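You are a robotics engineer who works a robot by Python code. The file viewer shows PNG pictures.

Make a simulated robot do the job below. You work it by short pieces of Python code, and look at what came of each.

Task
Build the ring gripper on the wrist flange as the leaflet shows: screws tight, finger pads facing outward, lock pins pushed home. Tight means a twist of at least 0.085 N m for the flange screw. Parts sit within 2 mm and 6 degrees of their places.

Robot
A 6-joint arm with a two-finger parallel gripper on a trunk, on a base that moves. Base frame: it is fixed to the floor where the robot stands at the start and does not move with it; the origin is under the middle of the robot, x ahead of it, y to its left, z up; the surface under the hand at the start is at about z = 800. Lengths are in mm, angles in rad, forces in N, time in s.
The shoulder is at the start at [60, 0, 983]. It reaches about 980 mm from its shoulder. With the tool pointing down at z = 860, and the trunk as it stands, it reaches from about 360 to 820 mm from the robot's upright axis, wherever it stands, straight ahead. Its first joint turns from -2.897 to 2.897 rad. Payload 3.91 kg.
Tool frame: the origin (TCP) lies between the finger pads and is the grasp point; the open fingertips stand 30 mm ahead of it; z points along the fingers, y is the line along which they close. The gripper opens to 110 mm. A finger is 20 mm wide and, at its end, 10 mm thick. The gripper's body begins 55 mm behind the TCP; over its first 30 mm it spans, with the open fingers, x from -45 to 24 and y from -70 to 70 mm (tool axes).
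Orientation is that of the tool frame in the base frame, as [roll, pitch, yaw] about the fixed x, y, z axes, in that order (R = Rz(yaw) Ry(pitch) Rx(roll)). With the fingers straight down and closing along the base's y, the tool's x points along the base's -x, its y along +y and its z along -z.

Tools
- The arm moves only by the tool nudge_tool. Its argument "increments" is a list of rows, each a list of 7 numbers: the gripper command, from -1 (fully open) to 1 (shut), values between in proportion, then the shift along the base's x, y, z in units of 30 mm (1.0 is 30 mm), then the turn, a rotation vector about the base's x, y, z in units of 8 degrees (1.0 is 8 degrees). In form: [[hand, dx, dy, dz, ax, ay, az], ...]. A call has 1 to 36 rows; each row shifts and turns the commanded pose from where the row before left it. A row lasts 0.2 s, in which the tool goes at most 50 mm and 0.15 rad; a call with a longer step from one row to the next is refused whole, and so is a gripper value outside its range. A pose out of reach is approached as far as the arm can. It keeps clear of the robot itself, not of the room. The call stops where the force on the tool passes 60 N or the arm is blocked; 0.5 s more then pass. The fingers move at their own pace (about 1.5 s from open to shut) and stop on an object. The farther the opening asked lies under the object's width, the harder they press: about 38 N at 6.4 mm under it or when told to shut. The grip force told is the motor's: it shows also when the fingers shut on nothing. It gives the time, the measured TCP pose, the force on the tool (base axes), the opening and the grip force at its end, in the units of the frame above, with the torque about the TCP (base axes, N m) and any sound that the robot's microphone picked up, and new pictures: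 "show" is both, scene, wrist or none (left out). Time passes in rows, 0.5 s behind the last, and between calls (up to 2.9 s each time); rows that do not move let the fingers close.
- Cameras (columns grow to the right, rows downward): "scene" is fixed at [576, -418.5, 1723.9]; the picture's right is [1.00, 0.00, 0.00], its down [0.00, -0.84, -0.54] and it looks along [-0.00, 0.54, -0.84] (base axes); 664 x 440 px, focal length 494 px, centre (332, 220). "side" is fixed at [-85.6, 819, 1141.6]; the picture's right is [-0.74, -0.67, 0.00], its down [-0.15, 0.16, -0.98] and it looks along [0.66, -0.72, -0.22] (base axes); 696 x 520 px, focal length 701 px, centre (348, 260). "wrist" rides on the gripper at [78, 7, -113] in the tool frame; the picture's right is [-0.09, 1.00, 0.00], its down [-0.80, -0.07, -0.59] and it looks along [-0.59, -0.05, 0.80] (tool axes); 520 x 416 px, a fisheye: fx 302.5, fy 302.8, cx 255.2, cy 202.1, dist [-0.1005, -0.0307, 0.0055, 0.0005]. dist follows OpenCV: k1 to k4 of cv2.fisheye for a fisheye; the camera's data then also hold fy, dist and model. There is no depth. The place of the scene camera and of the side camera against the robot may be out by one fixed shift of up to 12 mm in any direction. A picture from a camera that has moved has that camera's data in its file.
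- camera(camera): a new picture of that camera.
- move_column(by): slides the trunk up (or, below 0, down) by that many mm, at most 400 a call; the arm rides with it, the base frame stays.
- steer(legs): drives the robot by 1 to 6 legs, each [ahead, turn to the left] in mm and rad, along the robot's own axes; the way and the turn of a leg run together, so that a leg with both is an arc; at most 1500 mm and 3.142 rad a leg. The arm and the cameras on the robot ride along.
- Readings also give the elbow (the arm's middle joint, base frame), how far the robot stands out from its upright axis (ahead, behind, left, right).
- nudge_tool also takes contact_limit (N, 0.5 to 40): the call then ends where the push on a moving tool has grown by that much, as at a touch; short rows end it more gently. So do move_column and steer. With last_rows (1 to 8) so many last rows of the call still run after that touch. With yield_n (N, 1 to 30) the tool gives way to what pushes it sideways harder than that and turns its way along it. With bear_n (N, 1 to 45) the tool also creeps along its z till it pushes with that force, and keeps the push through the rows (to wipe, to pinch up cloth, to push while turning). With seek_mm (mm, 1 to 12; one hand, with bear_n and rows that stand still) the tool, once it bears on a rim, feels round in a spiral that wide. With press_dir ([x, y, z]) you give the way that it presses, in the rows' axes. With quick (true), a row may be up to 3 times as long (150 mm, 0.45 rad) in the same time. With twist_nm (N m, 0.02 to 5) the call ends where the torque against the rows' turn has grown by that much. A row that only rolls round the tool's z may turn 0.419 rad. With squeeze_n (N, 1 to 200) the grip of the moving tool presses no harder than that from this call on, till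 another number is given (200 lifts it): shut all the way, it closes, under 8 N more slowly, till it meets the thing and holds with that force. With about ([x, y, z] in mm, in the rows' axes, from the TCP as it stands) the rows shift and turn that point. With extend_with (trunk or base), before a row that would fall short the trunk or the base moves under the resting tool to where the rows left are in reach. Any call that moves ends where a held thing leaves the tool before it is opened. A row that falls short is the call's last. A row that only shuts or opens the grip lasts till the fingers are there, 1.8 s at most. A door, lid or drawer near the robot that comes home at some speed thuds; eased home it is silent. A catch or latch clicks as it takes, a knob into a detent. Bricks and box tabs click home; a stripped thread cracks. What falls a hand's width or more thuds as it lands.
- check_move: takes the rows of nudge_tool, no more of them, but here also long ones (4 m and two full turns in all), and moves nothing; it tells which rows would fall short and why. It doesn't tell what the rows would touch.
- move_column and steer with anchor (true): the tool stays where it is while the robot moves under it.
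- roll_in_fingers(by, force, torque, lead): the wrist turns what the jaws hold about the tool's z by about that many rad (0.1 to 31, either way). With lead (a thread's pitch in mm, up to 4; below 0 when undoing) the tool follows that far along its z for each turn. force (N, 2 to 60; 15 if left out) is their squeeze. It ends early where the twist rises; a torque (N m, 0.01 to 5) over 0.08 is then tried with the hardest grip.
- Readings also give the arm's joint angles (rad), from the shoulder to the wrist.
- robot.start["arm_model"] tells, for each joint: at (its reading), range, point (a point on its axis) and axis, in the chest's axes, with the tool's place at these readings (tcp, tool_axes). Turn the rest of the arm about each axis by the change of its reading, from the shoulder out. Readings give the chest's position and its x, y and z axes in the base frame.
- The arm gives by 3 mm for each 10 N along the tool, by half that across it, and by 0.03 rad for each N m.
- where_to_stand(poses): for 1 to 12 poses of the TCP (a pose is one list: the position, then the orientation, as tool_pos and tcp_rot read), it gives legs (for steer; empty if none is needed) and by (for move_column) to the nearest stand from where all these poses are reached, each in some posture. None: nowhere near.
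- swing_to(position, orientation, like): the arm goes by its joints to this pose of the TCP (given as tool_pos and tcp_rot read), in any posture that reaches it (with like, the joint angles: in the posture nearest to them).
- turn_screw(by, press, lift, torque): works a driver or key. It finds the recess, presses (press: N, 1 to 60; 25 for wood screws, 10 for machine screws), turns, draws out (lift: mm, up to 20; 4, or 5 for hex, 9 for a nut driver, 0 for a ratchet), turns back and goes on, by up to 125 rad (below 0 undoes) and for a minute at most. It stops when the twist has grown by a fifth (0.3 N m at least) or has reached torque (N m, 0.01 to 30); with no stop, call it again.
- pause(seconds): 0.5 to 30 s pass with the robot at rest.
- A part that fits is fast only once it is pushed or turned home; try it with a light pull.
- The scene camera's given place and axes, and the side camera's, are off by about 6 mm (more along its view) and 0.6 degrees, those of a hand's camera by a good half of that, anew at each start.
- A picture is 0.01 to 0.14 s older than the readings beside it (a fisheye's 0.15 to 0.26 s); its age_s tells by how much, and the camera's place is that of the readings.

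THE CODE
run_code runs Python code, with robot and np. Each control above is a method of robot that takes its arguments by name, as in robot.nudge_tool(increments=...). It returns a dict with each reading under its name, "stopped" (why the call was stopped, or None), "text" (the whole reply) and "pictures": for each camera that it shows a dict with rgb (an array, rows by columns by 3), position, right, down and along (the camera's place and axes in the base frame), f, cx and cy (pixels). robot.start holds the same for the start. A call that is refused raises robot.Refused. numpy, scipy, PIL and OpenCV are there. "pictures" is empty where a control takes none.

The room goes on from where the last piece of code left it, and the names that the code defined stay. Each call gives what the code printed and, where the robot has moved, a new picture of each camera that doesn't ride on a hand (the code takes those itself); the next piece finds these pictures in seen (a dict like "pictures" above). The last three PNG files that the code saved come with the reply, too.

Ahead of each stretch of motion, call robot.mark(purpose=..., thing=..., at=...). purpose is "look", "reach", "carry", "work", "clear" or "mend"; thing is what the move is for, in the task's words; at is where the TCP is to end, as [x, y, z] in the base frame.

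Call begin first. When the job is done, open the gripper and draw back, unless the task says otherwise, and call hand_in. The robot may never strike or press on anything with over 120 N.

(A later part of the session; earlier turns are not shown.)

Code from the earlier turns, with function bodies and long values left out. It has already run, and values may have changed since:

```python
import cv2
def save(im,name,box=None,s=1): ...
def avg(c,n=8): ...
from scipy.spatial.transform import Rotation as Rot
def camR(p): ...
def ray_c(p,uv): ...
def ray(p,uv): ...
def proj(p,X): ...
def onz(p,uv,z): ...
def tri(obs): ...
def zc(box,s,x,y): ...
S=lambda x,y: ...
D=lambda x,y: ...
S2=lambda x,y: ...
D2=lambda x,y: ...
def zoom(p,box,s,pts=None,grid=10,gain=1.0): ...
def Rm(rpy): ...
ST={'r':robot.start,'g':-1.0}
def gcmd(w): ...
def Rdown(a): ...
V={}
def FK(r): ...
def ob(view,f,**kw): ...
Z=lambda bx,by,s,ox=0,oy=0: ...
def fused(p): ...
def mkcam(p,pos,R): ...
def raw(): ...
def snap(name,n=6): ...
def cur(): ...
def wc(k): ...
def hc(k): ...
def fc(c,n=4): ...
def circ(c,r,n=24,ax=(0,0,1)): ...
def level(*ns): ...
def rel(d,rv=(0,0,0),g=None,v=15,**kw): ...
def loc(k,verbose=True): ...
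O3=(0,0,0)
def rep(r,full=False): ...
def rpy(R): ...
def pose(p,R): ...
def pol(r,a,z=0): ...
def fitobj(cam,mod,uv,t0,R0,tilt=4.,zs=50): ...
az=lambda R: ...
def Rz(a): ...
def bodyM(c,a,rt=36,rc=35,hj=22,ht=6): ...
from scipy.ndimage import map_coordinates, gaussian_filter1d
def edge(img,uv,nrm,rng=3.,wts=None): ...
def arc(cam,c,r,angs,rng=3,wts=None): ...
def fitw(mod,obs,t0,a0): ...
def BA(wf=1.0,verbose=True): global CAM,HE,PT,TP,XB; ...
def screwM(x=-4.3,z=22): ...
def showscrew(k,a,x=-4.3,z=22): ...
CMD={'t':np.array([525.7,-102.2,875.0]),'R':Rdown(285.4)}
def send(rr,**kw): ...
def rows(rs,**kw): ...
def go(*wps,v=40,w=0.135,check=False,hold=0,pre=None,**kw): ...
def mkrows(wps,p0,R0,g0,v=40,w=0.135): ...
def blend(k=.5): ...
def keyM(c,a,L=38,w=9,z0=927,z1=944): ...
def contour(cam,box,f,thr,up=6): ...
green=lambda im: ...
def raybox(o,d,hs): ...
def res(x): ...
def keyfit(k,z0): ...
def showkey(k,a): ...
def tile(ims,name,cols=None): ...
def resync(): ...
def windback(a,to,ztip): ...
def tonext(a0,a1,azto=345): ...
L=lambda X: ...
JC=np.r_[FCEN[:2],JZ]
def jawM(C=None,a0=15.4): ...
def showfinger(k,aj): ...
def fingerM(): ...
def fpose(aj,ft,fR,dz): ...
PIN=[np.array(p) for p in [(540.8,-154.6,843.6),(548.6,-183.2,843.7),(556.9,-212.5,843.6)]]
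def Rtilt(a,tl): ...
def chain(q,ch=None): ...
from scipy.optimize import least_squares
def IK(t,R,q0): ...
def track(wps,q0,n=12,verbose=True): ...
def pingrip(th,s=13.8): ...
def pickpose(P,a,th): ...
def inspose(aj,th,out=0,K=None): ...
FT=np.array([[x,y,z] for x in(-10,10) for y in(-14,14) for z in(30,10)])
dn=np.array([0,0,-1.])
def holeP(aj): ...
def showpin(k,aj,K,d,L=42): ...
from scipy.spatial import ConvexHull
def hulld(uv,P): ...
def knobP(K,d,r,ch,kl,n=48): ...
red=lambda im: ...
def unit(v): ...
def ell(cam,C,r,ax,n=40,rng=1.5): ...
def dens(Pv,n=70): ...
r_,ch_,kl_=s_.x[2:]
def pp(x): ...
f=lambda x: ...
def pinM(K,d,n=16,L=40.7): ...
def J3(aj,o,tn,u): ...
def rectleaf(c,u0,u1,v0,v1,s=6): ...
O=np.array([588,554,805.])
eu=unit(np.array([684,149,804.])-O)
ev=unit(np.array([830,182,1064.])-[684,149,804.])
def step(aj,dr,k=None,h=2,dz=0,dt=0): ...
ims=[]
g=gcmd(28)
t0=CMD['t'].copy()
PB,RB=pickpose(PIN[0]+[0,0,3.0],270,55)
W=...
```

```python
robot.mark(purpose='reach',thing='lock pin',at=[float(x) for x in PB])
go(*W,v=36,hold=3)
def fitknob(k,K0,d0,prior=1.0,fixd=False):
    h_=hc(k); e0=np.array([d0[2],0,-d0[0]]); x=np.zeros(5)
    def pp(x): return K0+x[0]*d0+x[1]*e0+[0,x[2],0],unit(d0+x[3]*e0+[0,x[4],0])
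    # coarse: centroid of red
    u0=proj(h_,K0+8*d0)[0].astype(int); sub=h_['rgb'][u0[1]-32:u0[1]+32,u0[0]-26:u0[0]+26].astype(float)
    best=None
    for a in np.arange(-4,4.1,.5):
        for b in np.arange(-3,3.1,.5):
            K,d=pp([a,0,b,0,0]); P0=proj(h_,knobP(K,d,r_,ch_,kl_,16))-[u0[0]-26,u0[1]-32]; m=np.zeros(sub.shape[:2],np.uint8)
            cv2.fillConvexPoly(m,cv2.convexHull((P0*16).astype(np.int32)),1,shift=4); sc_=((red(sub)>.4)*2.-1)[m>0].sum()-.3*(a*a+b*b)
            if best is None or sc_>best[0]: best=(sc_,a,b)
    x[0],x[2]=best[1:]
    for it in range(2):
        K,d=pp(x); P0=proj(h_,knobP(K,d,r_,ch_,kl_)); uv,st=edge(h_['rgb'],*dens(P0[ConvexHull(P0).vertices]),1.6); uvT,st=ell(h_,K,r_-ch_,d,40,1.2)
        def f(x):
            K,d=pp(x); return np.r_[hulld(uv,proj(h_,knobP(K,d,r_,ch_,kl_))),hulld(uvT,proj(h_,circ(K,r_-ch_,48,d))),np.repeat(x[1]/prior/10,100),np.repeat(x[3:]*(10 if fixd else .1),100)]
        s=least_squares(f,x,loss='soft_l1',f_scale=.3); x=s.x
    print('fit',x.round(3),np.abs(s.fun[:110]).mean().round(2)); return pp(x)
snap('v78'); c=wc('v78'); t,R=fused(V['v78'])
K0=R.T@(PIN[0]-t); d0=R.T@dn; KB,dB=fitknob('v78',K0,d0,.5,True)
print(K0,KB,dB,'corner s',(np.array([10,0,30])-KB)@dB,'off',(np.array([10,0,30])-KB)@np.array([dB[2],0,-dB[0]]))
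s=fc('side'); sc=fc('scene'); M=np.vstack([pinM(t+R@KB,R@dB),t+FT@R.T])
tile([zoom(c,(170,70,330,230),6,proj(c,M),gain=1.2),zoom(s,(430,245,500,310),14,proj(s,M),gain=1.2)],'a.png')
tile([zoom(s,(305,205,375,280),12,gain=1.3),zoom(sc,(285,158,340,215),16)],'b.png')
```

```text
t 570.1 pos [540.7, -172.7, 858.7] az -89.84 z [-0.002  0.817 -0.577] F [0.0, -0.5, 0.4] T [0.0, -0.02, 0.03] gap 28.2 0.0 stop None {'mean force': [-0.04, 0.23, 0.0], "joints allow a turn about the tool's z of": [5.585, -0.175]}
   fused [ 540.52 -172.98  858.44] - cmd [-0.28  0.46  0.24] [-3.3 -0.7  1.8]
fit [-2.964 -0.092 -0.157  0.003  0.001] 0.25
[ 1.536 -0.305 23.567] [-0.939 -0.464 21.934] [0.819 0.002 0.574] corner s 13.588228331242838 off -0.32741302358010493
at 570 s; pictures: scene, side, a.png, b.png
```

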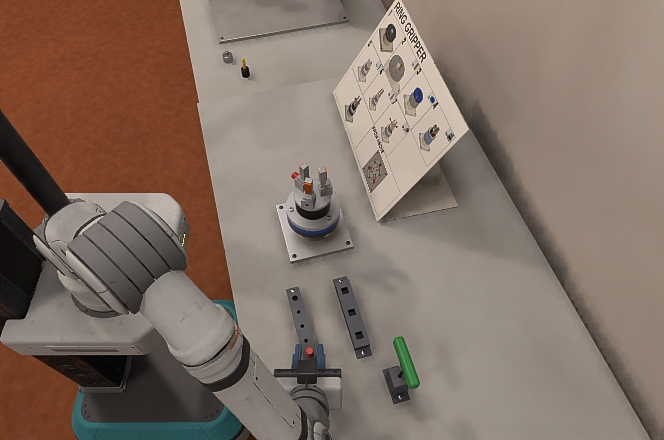

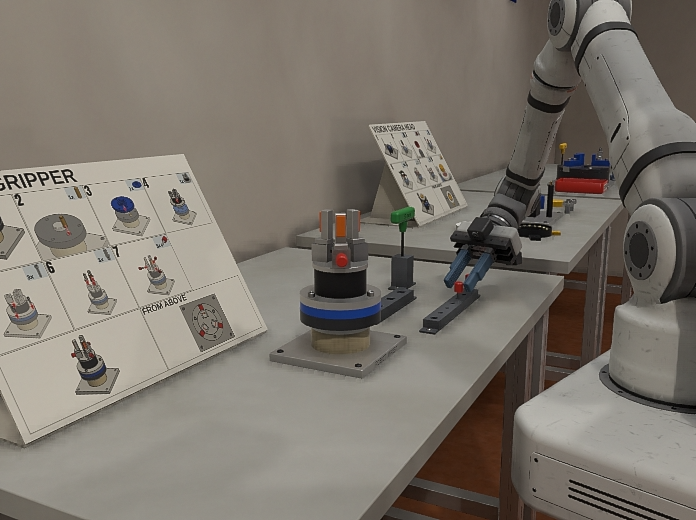

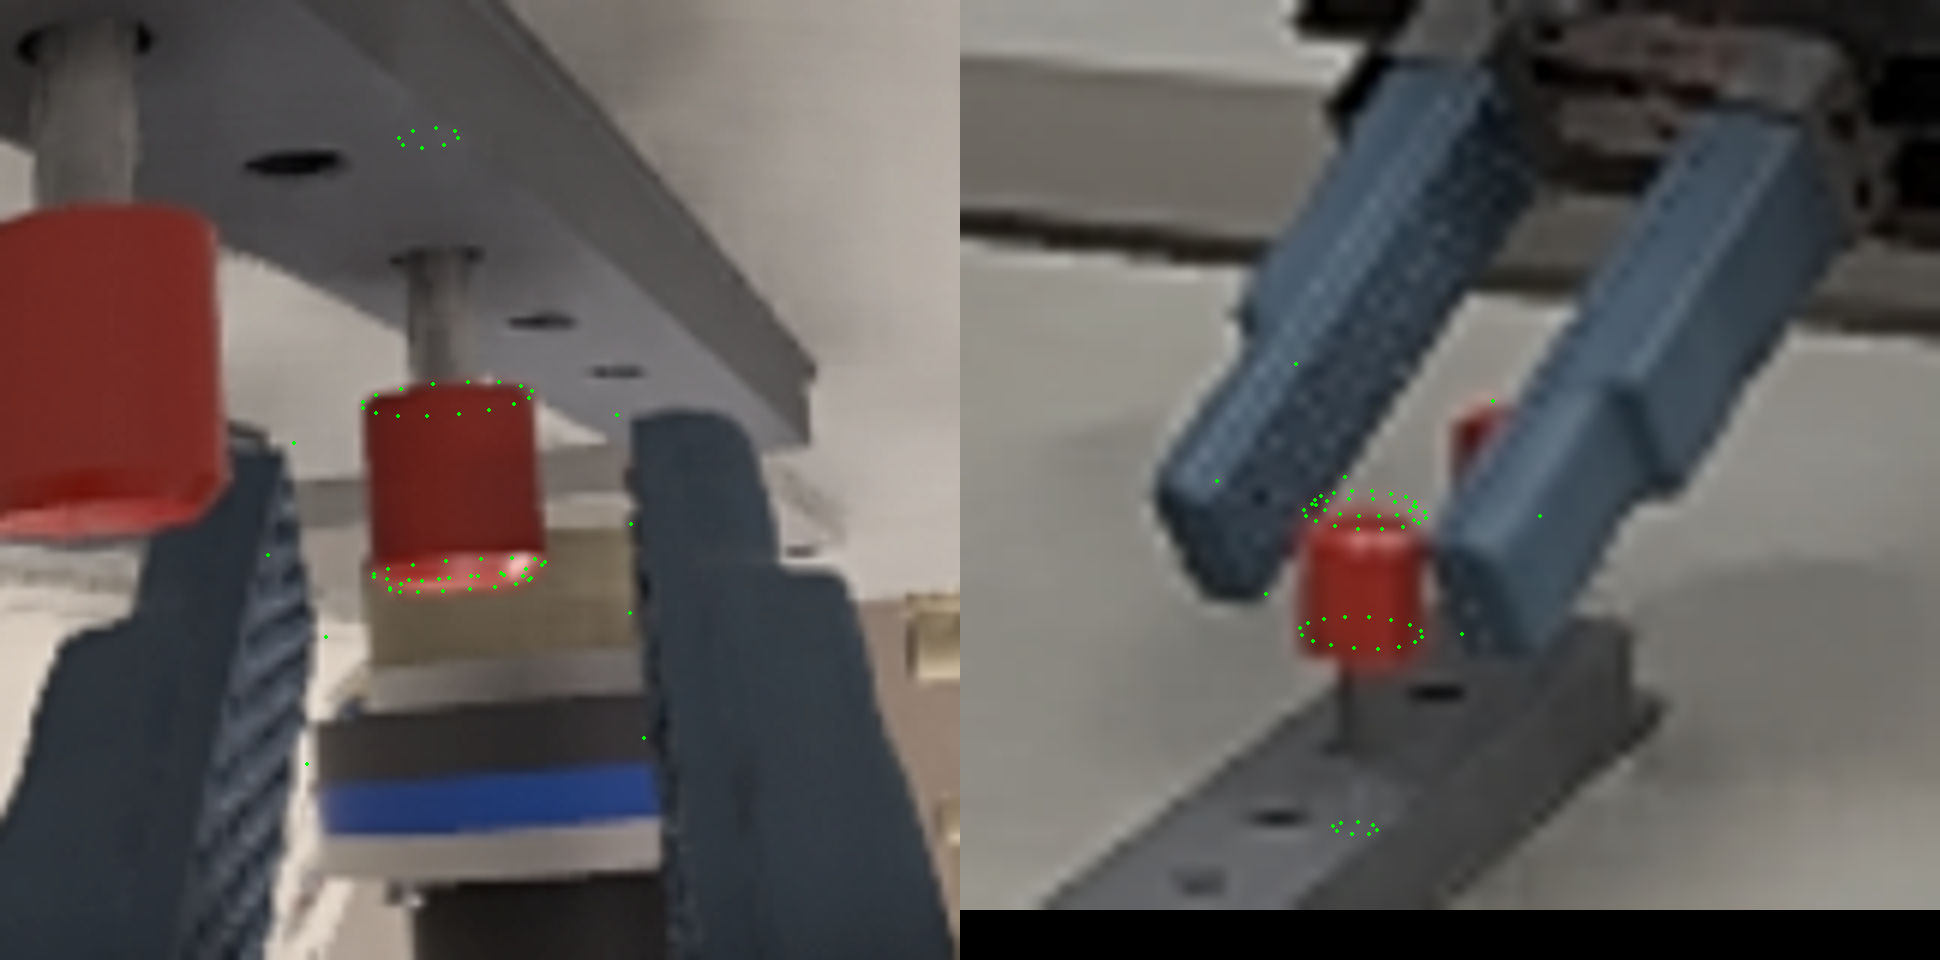

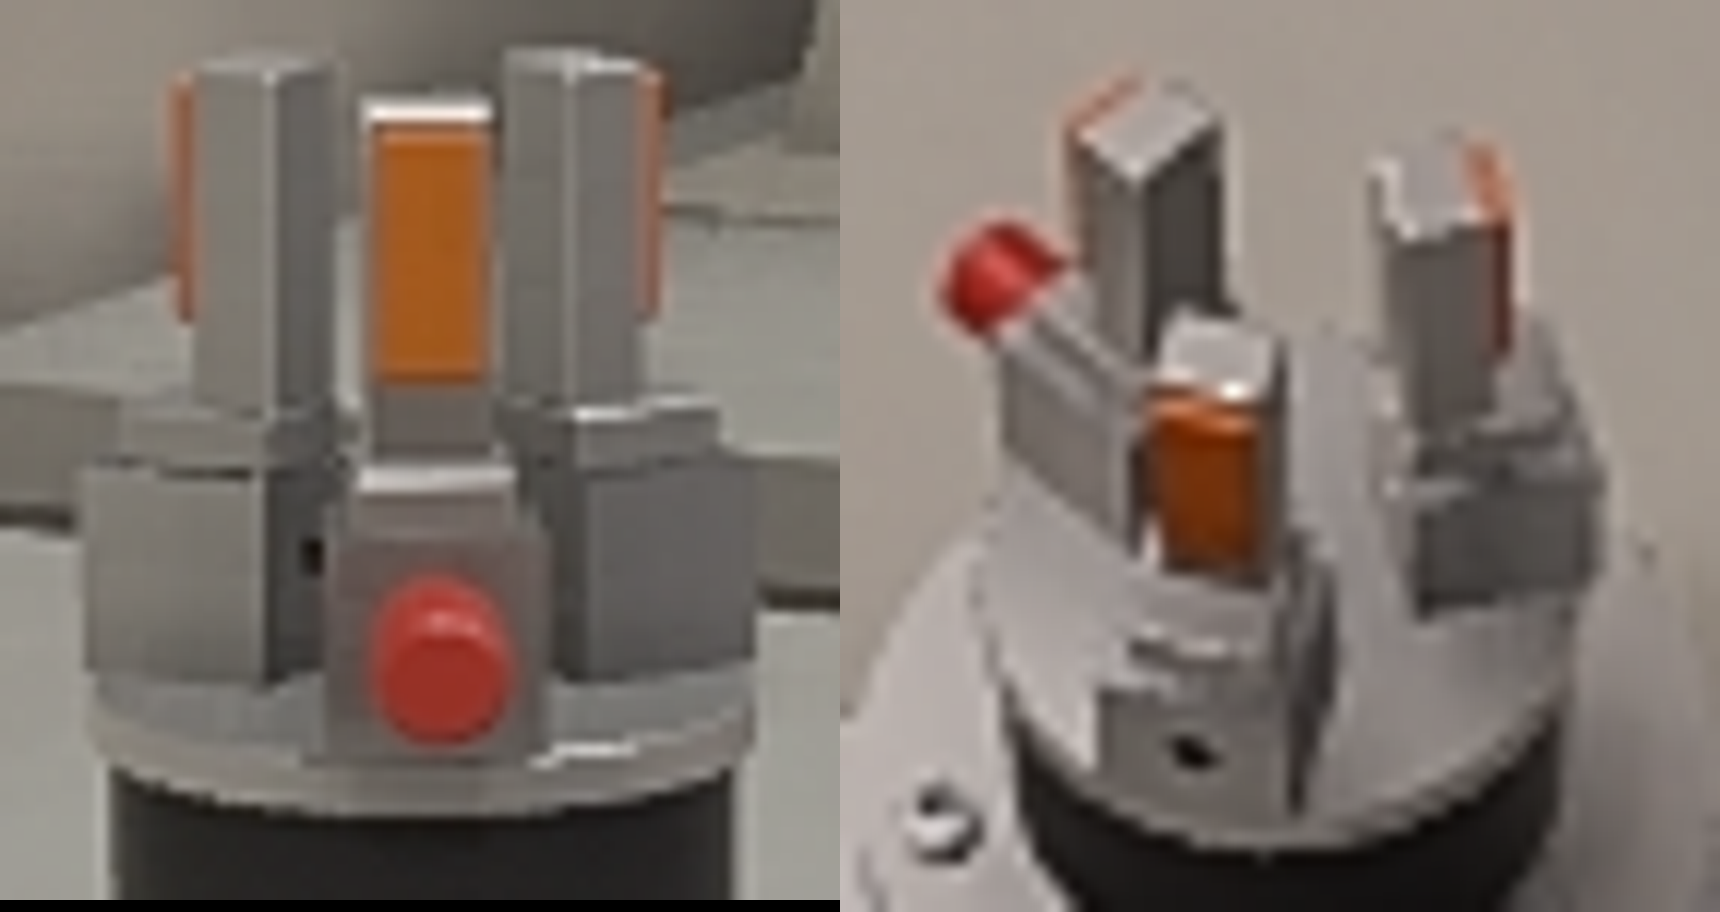

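```python
rows([(1,O3)])
snap('v79'); KB[1]=0; KB,dB=fitknob('v79',KB,dB,.5,True); print(KB,dB)
def handP(K=None,d=None):
    P=[[x,y,z] for x in(-12,12) for y in(-30,-15,0,15,30) for z in(5,-25,-55)]+[[x,y,z] for x in(-10,10) for y in(-24,-14,14,24) for z in(30,18)]
    P+=[[x,y,z] for x in(-45,-10,24) for y in np.linspace(-70,70,7) for z in(-55,-85,-110)]+[[x,y,z] for x in(70,95) for y in(-12,30) for z in(-108,-150)]
    P+=[[42*np.cos(a),42*np.sin(a),z] for a in np.linspace(0,6.28,12) for z in(-120,-150,-180,-205,-240)]
    if K is not None: P+=[K+s*d for s in(20,30,41)]
    return np.array(P,float)
nL=np.cross(eu,ev)
def clear(W,K=None,d=None):
    rr=mkrows(W,CMD['t'],CMD['R'],1,10,.04); t,R=CMD['t'].copy(),CMD['R'].copy(); out=[]
    for q in rr:
        t=t+30*np.array(q[1:4]); R=Rot.from_rotvec(np.radians(8*np.array(q[4:]))).as_matrix()@R; X=t+handP(K,d)@R.T
        a=(X-O)@eu;b=(X-O)@ev; dl=np.sqrt(((X-O)@nL)**2+(a-np.clip(a,0,417))**2+(b-np.clip(b,0,300))**2).min()
        rr_=np.linalg.norm(X[:,:2]-JC[:2],axis=1); da=min(np.hypot(np.maximum(rr_-r0,0),np.maximum(X[:,2]-z0,0)).min() for r0,z0 in((30,998),(39,959),(56,895)))
        Y=(X-[699.7,-204,0])@Rz(105); dk=np.linalg.norm(np.maximum(np.abs(Y)-[42,12,948],0),axis=1).min()
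        out.append((dl,da,dk,X[:,2].min()-801))
    out=np.array(out); print('leaflet,assembly,key,table min',out.min(0).round()); print(out[::4,1].round())
PINZ=941.25
TB,RIB=inspose(15.4,55,34,KB); t0=CMD['t'].copy()
W=[(t0+[0,0,25],RB),(t0+[0,2,48],RB),((585,-60,965),Rtilt(245,-20)),((640,70,975),Rtilt(208,24)),(TB+J3(15.4,9,-14,2),RIB),(TB,RIB)]
Q=track(W,np.array(ST['r']['joint angles'])); clear(W,KB,dB); go(*W,v=36,check=True)
```

```text
t 570.9 pos [540.8, -172.7, 858.6] az -89.90 z [-0.001  0.817 -0.577] F [0.7, -0.7, -0.6] T [0.02, 0.0, 0.0] gap 13.6 38.2 stop None {'mean force': [-0.22, -0.25, 0.06], "joints allow a turn about the tool's z of": [5.585, -0.175]}
   fused [ 540.54 -172.92  858.09] - cmd [-0.26  0.52 -0.11] [-2.8 -0.1  1.5]
fit [-0.184  0.007  0.064 -0.003 -0.002] 0.31
[-1.086  0.064 21.822] [ 0.817 -0.     0.577]
[ 541. -173.  883.] q [ 0.71  0.66  1.84  0.68  1.43 -2.67] min|q5| 1.39 wrist [ 541. -341. 1001.] elbow [ 350. -179. 1276.]
[ 541. -171.  906.] q [ 0.7   0.62  1.84  0.68  1.46 -2.64] min|q5| 1.43 wrist [ 541. -339. 1024.] elbow [ 341. -170. 1287.]
[585 -60 965] q [ 0.29  0.22  2.05  0.46  0.88 -1.72] min|q5| 0.88 wrist [ 555. -124. 1158.] elbow [ 259.  -36. 1365.]
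[640  70 975] q [-0.19  0.55  1.52 -0.12  1.48 -0.26] min|q5| 0.87 wrist [ 714.  109. 1162.] elbow [ 376.   45. 1305.]
[652. 152. 962.] q [-0.29  0.74  1.26  0.01  1.75  0.02] min|q5| 1.5 wrist [ 765.  183. 1130.] elbow [ 428.   84. 1251.]
[639. 163. 960.] q [-0.31  0.72  1.31  0.02  1.72  0.04] min|q5| 1.72 wrist [ 753.  194. 1128.] elbow [ 420.   88. 1257.]
leaflet,assembly,key,table min [52.  8. 59. 10.]
[224. 222. 200. 176. 155. 136. 114.  85.  63.  53.  48.  46.  47.  33.  18.   8.]
20 every row is in reach
at 571 s; pictures: scene, side
```

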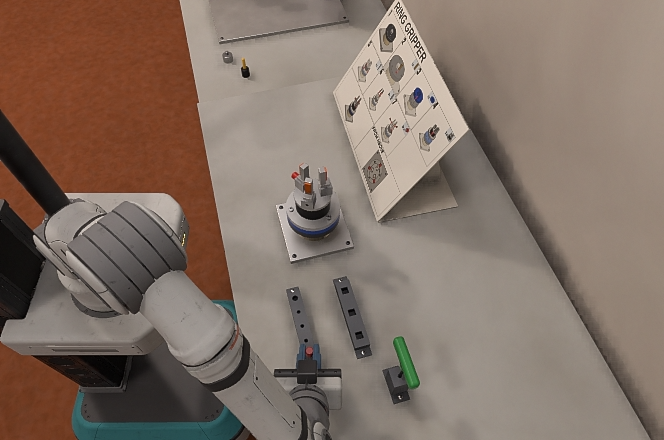

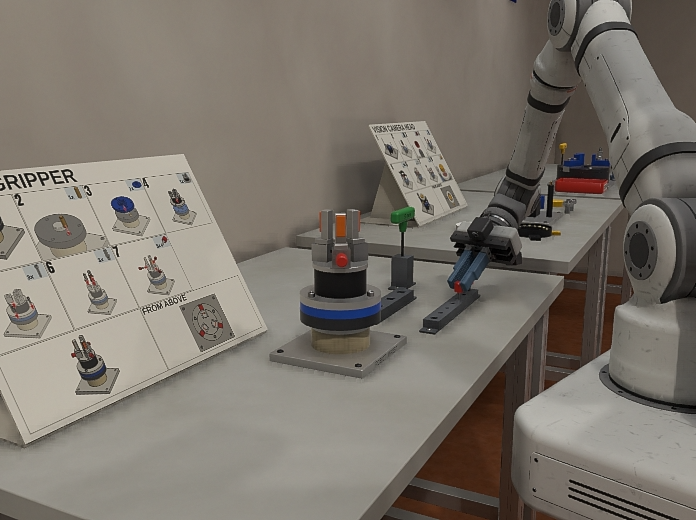

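```python
robot.mark(purpose='carry',thing='lock pin',at=[float(x) for x in TB])
rr=[[1,0,0,5/30,0,0,0],[1,0,0,11/30,0,0,0]]+mkrows(W,t0+[0,0,16],CMD['R'],1,36,.135)+[[1,0,0,0,0,0,0]]*3
send(rr)
snap('v80'); K2,d2=fitknob('v80',KB,dB,.7); print(K2,d2)
showpin('v80',15.4,K2,d2,40.7)
def holefit(k,aj,x0=0):
    c=wc(k); H=holeP(aj); best=None
    for a in np.arange(-3,3.1,.5):
        for b in np.arange(-3,3.1,.5):
            P=proj(c,circ(H+J3(aj,a,b,0),2.2,12,pol(1,aj))); v=map_coordinates(c['rgb'].sum(2).astype(float),[P[:,1],P[:,0]],order=1).mean()
            if best is None or v<best[0]: best=(v,a,b)
    uvH,st=ell(c,H+J3(aj,best[1],best[2],0),3.1,pol(1,aj))
    s3=least_squares(lambda x:hulld(uvH,proj(c,circ(H+J3(aj,x[0],x[1],0),x[2],48,pol(1,aj)))),[best[1],best[2],3.1],loss='soft_l1',f_scale=.2); print('hole',s3.x); return s3.x
holefit('v80',15.4)
```

```text
t 576.0 pos [638.6, 164.5, 960.6] az -164.50 z [-0.556 -0.152 -0.817] F [0.2, 0.1, 0.5] T [0.0, -0.02, 0.05] gap 13.6 38.0 stop None {'mean force': [-0.09, 0.16, 0.07], "joints allow a turn about the tool's z of": [2.967, -2.967]}
   fused [638.09 163.44 960.18] - cmd [-1.06  0.74  0.43] [0.8 5.3 0.9]
fit [ 0.595 -0.26  -0.061  0.108  0.012] 0.26
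[-0.75   0.003 22.377] [0.874 0.011 0.486]
tip-hole (out,tang,up) [8.126 1.389 4.63 ] dir [-0.994  0.01   0.108]
hole [-1.087 -0.954  3.02 ]
at 576 s; pictures: scene, side, a.png, b.png, c.png
```

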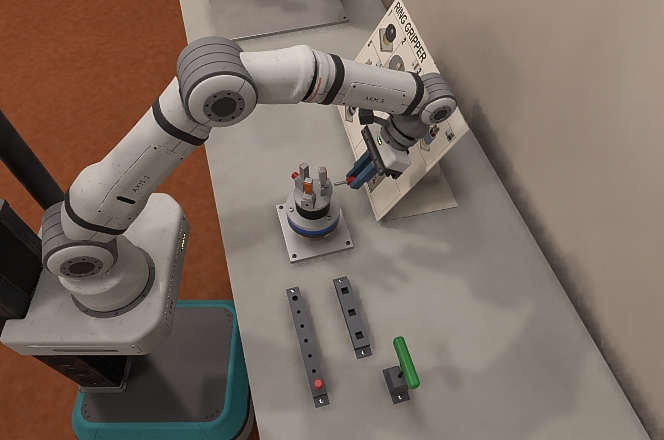

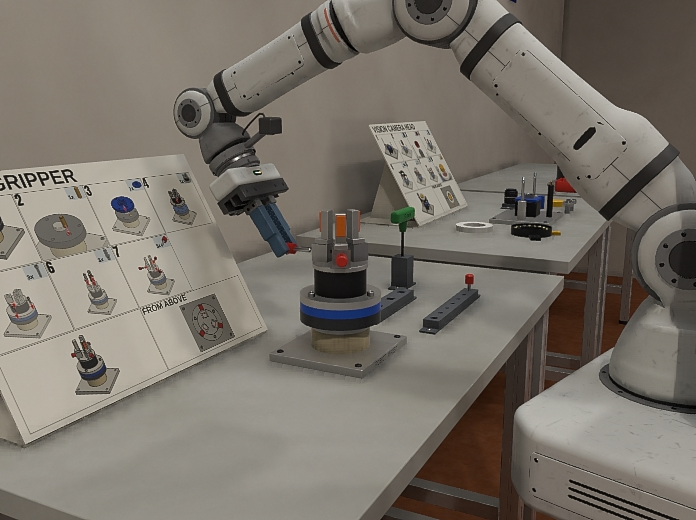

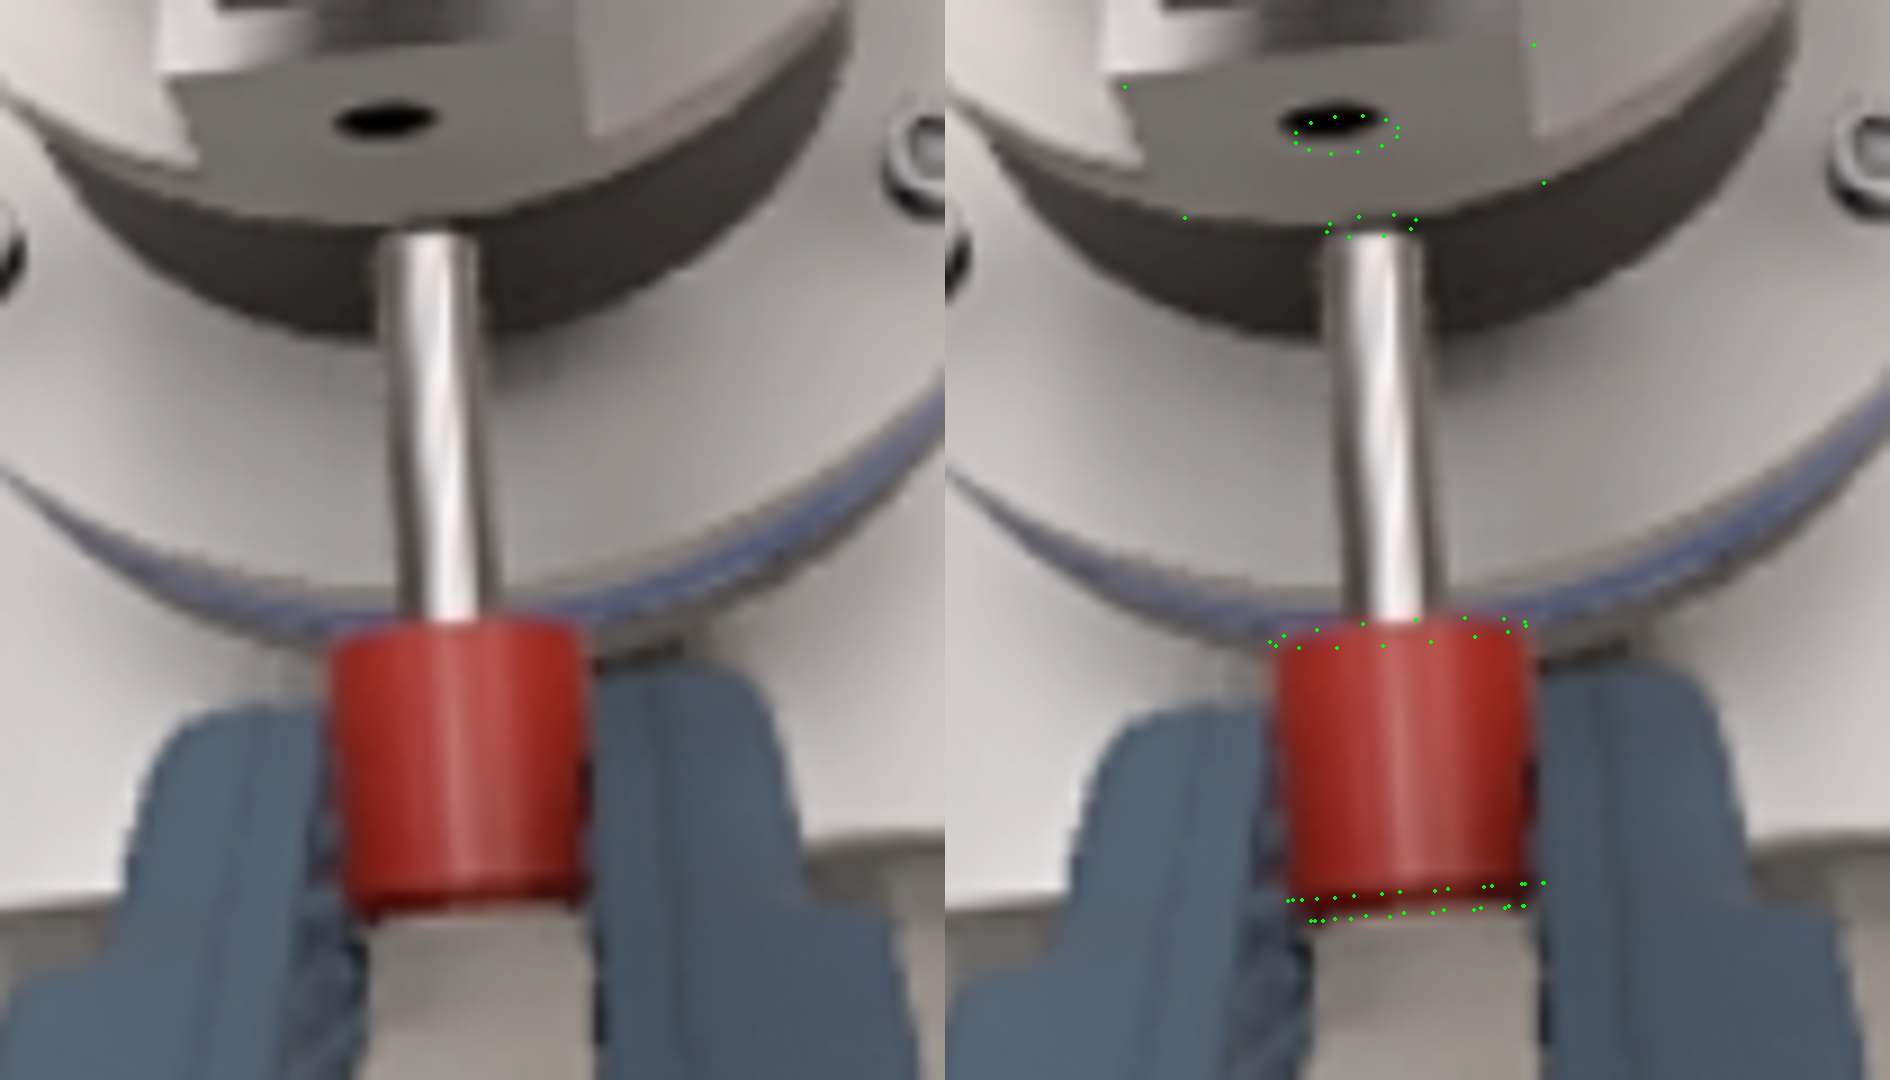

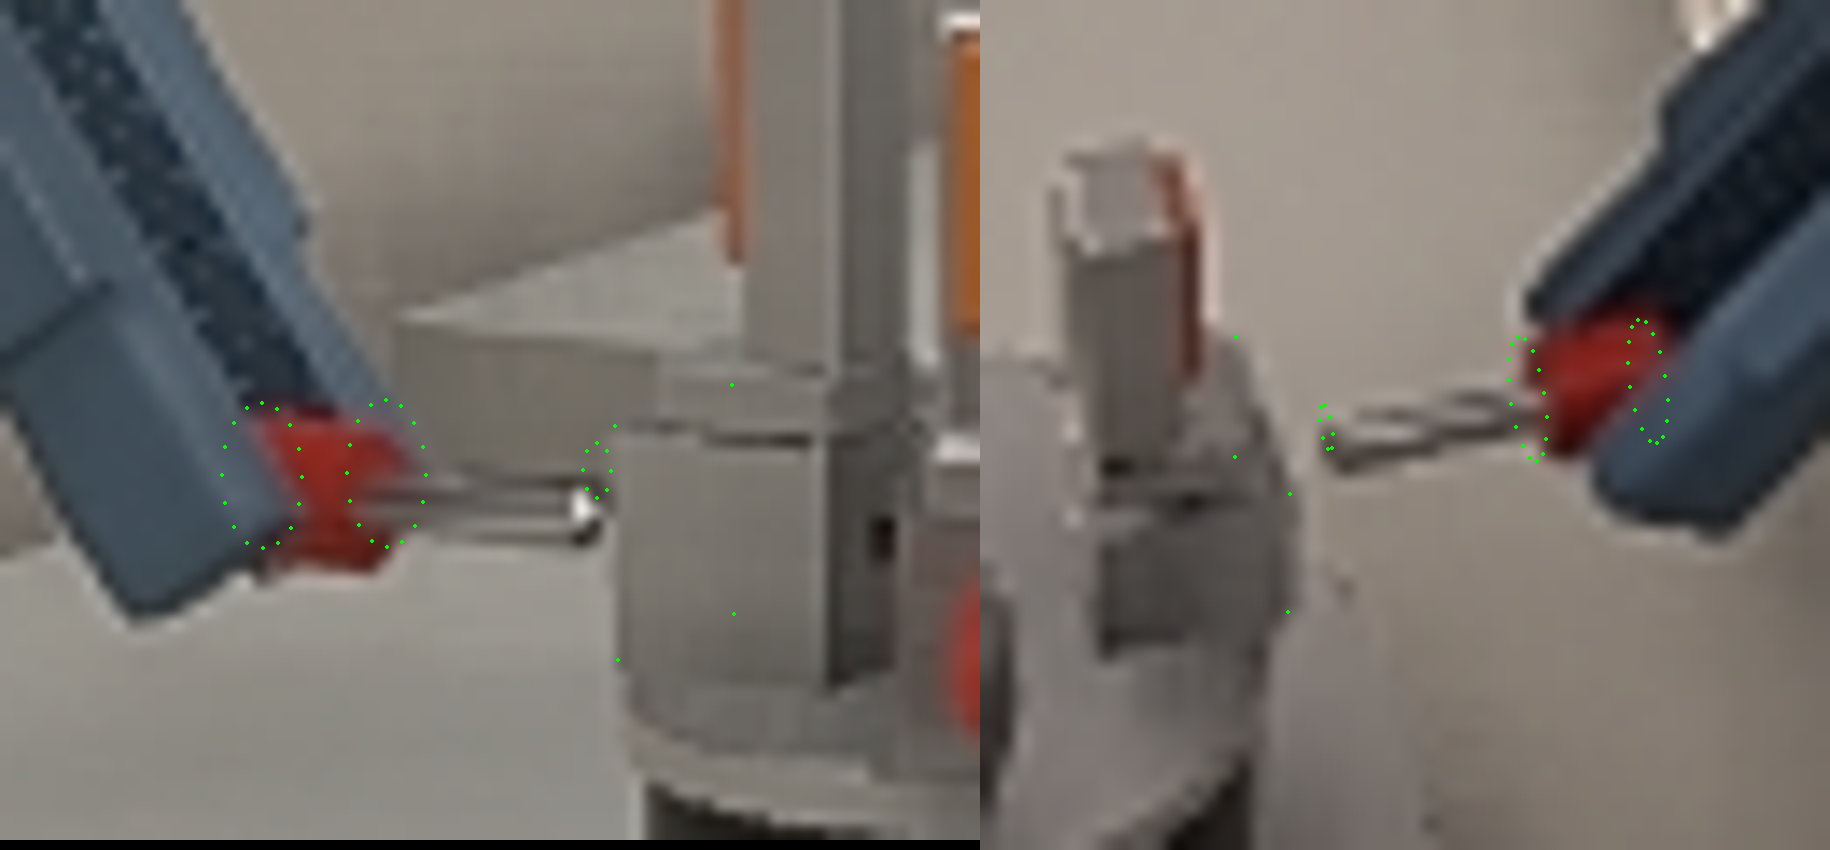

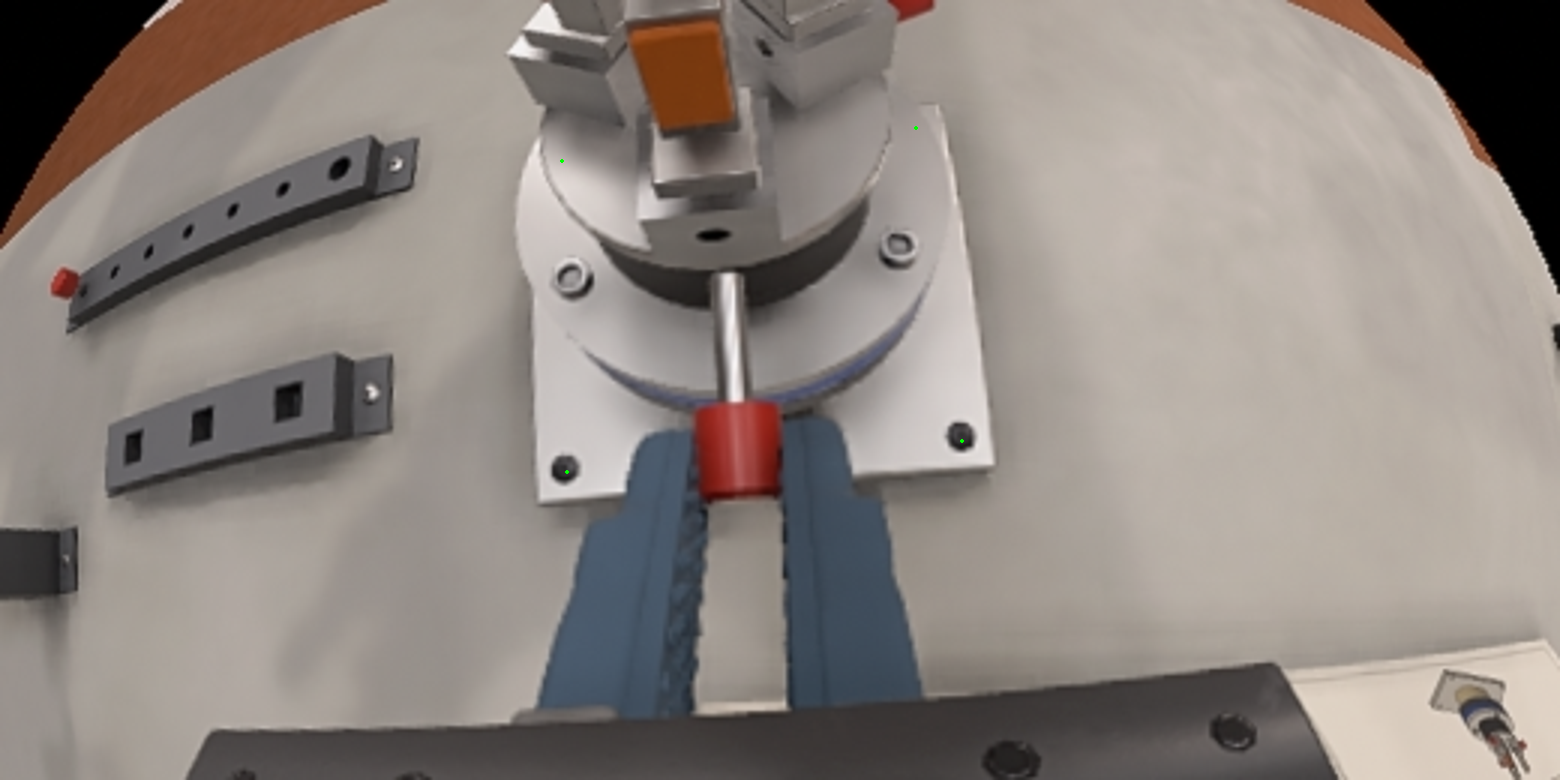

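```python
s=fc('side',12); aj=15.4; H=holeP(aj); t,R=fused(V['v80'])
def sidefit(s,aj,out,tg,z0,p0,srange=(23,38),krange=(7,14)):
    H=holeP(aj); x=np.array([z0,p0,3.0,7.35])
    def axis(x,ss): return H+J3(aj,out,tg,x[0])+np.outer(np.array(ss)-40.7,J3(aj,-np.cos(x[1]),0,np.sin(x[1])))
    view=unit(H-np.array(s['position'])); n=unit(np.cross(view,pol(1,aj))); n*=np.sign(n[2])
    S1=np.linspace(*srange,10); S2=np.linspace(*krange,4)
    def mp(x): return proj(s,np.vstack([axis(x,S1)+n*x[2],axis(x,S1)-n*x[2],axis(x,S2)+n*x[3],axis(x,S2)-n*x[3]]))
    for it in range(2):
        P=mp(x); nn=unit(P[0]-P[10]); uv,st=edge(s['rgb'],P,np.tile(nn,(len(P),1)),1.2)
        r=least_squares(lambda x:(mp(x)-uv)@nn,x,loss='soft_l1',f_scale=.2); x=r.x
    print('tip z, pitch, radii',x.round(3)); return x,uv,axis
x,uv,axis=sidefit(s,aj,9,2.0,.3,.045)
Kw=axis(x,[0])[0]; dw=unit(axis(x,[1])[0]-Kw)
bx2=(278,236,322,262)
tile([zoom(s,bx2,22,uv,gain=1.3),zoom(s,bx2,22,proj(s,pinM(Kw,dw)),gain=1.3)],'a.png')
e0=np.array([dB[2],0,-dB[0]]); ims=[]
for p_ in (0.0,.045,.09):
    ims.append(zoom(hc('v80'),(225,85,268,175),12,proj(hc('v80'),pinM(K2,unit(dB+p_*e0+[0,.008,0]),20)),gain=1.2))
tile(ims,'b.png')
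```

```text
tip z, pitch, radii [-1.059 -0.     2.804  7.466]
at 576 s; pictures: a.png, b.png
```

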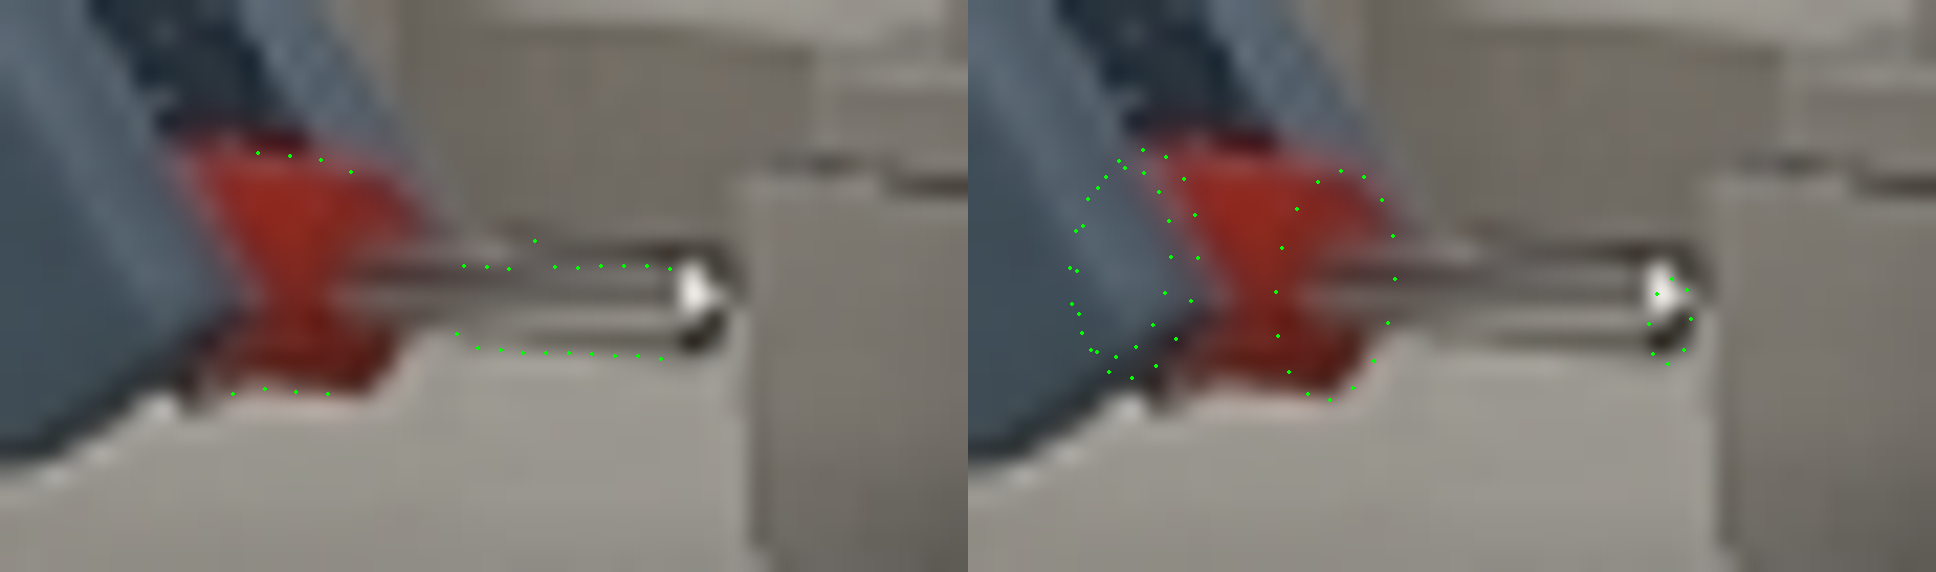

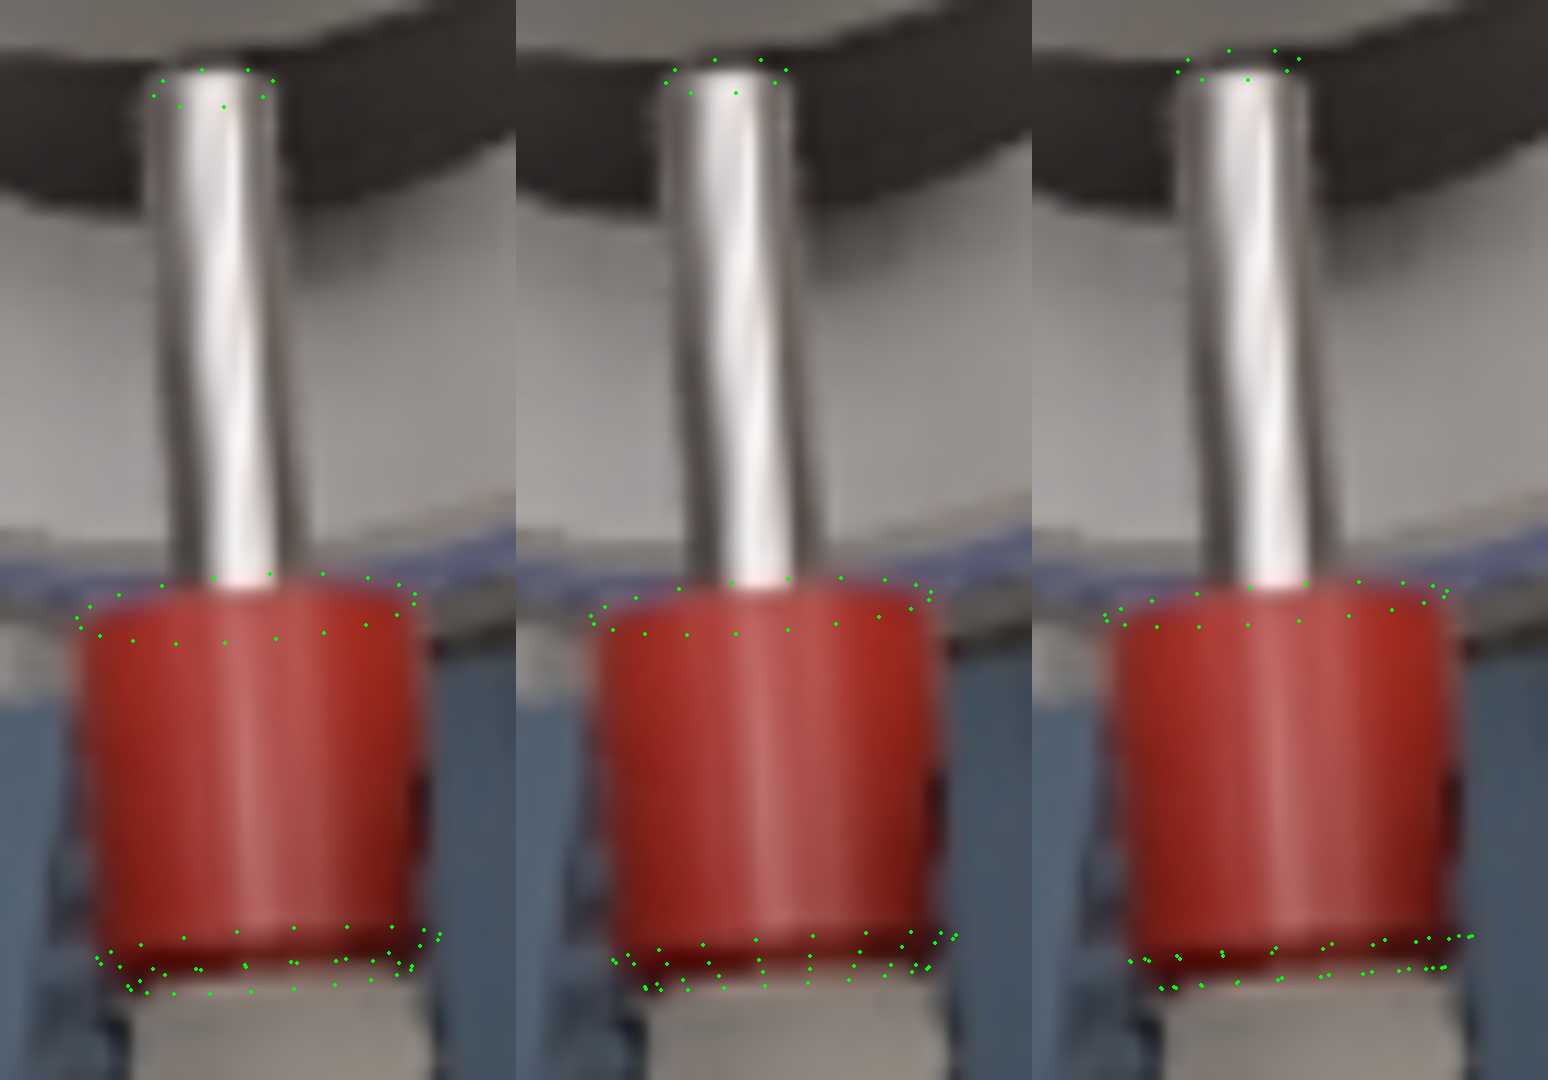

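```python
d2=unit(dB+.03*e0+[0,.008,0]); tipT=K2+40.7*d2
robot.mark(purpose='work',thing='lock pin',at=[float(x) for x in CMD['t']+J3(aj,-32.5,-2.1,1.4)])
Rn=Rtilt(195.4,35-1.7); tn=CMD['t']+CMD['R']@tipT-Rn@tipT+J3(aj,-5.5,-2.1,0.1); print(Rz(aj).T@(tn-CMD['t']))
go((tn,Rn),v=6,hold=2)
showpin('v81',aj,K2,d2,40.7); holefit('v81',aj)
```

```text
[-6.048 -2.1    1.662]
t 577.3 pos [632.1, 158.8, 962.4] az -164.44 z [-0.528 -0.143 -0.837] F [0.4, 0.5, -0.6] T [0.02, 0.03, -0.02] gap 13.6 38.1 stop None {'mean force': [-0.21, 0.06, -0.1], "joints allow a turn about the tool's z of": [2.967, -2.967]}
   fused [632.44 158.75 962.29] - cmd [-1.45 -0.32  0.88] [ 2.7 -1.4  1.1]
tip-hole (out,tang,up) [ 1.883 -1.785  1.678] dir [-1.     0.007 -0.005]
hole [-1.844 -1.521  3.089]
at 577 s; pictures: scene, side, a.png, b.png, c.png
```

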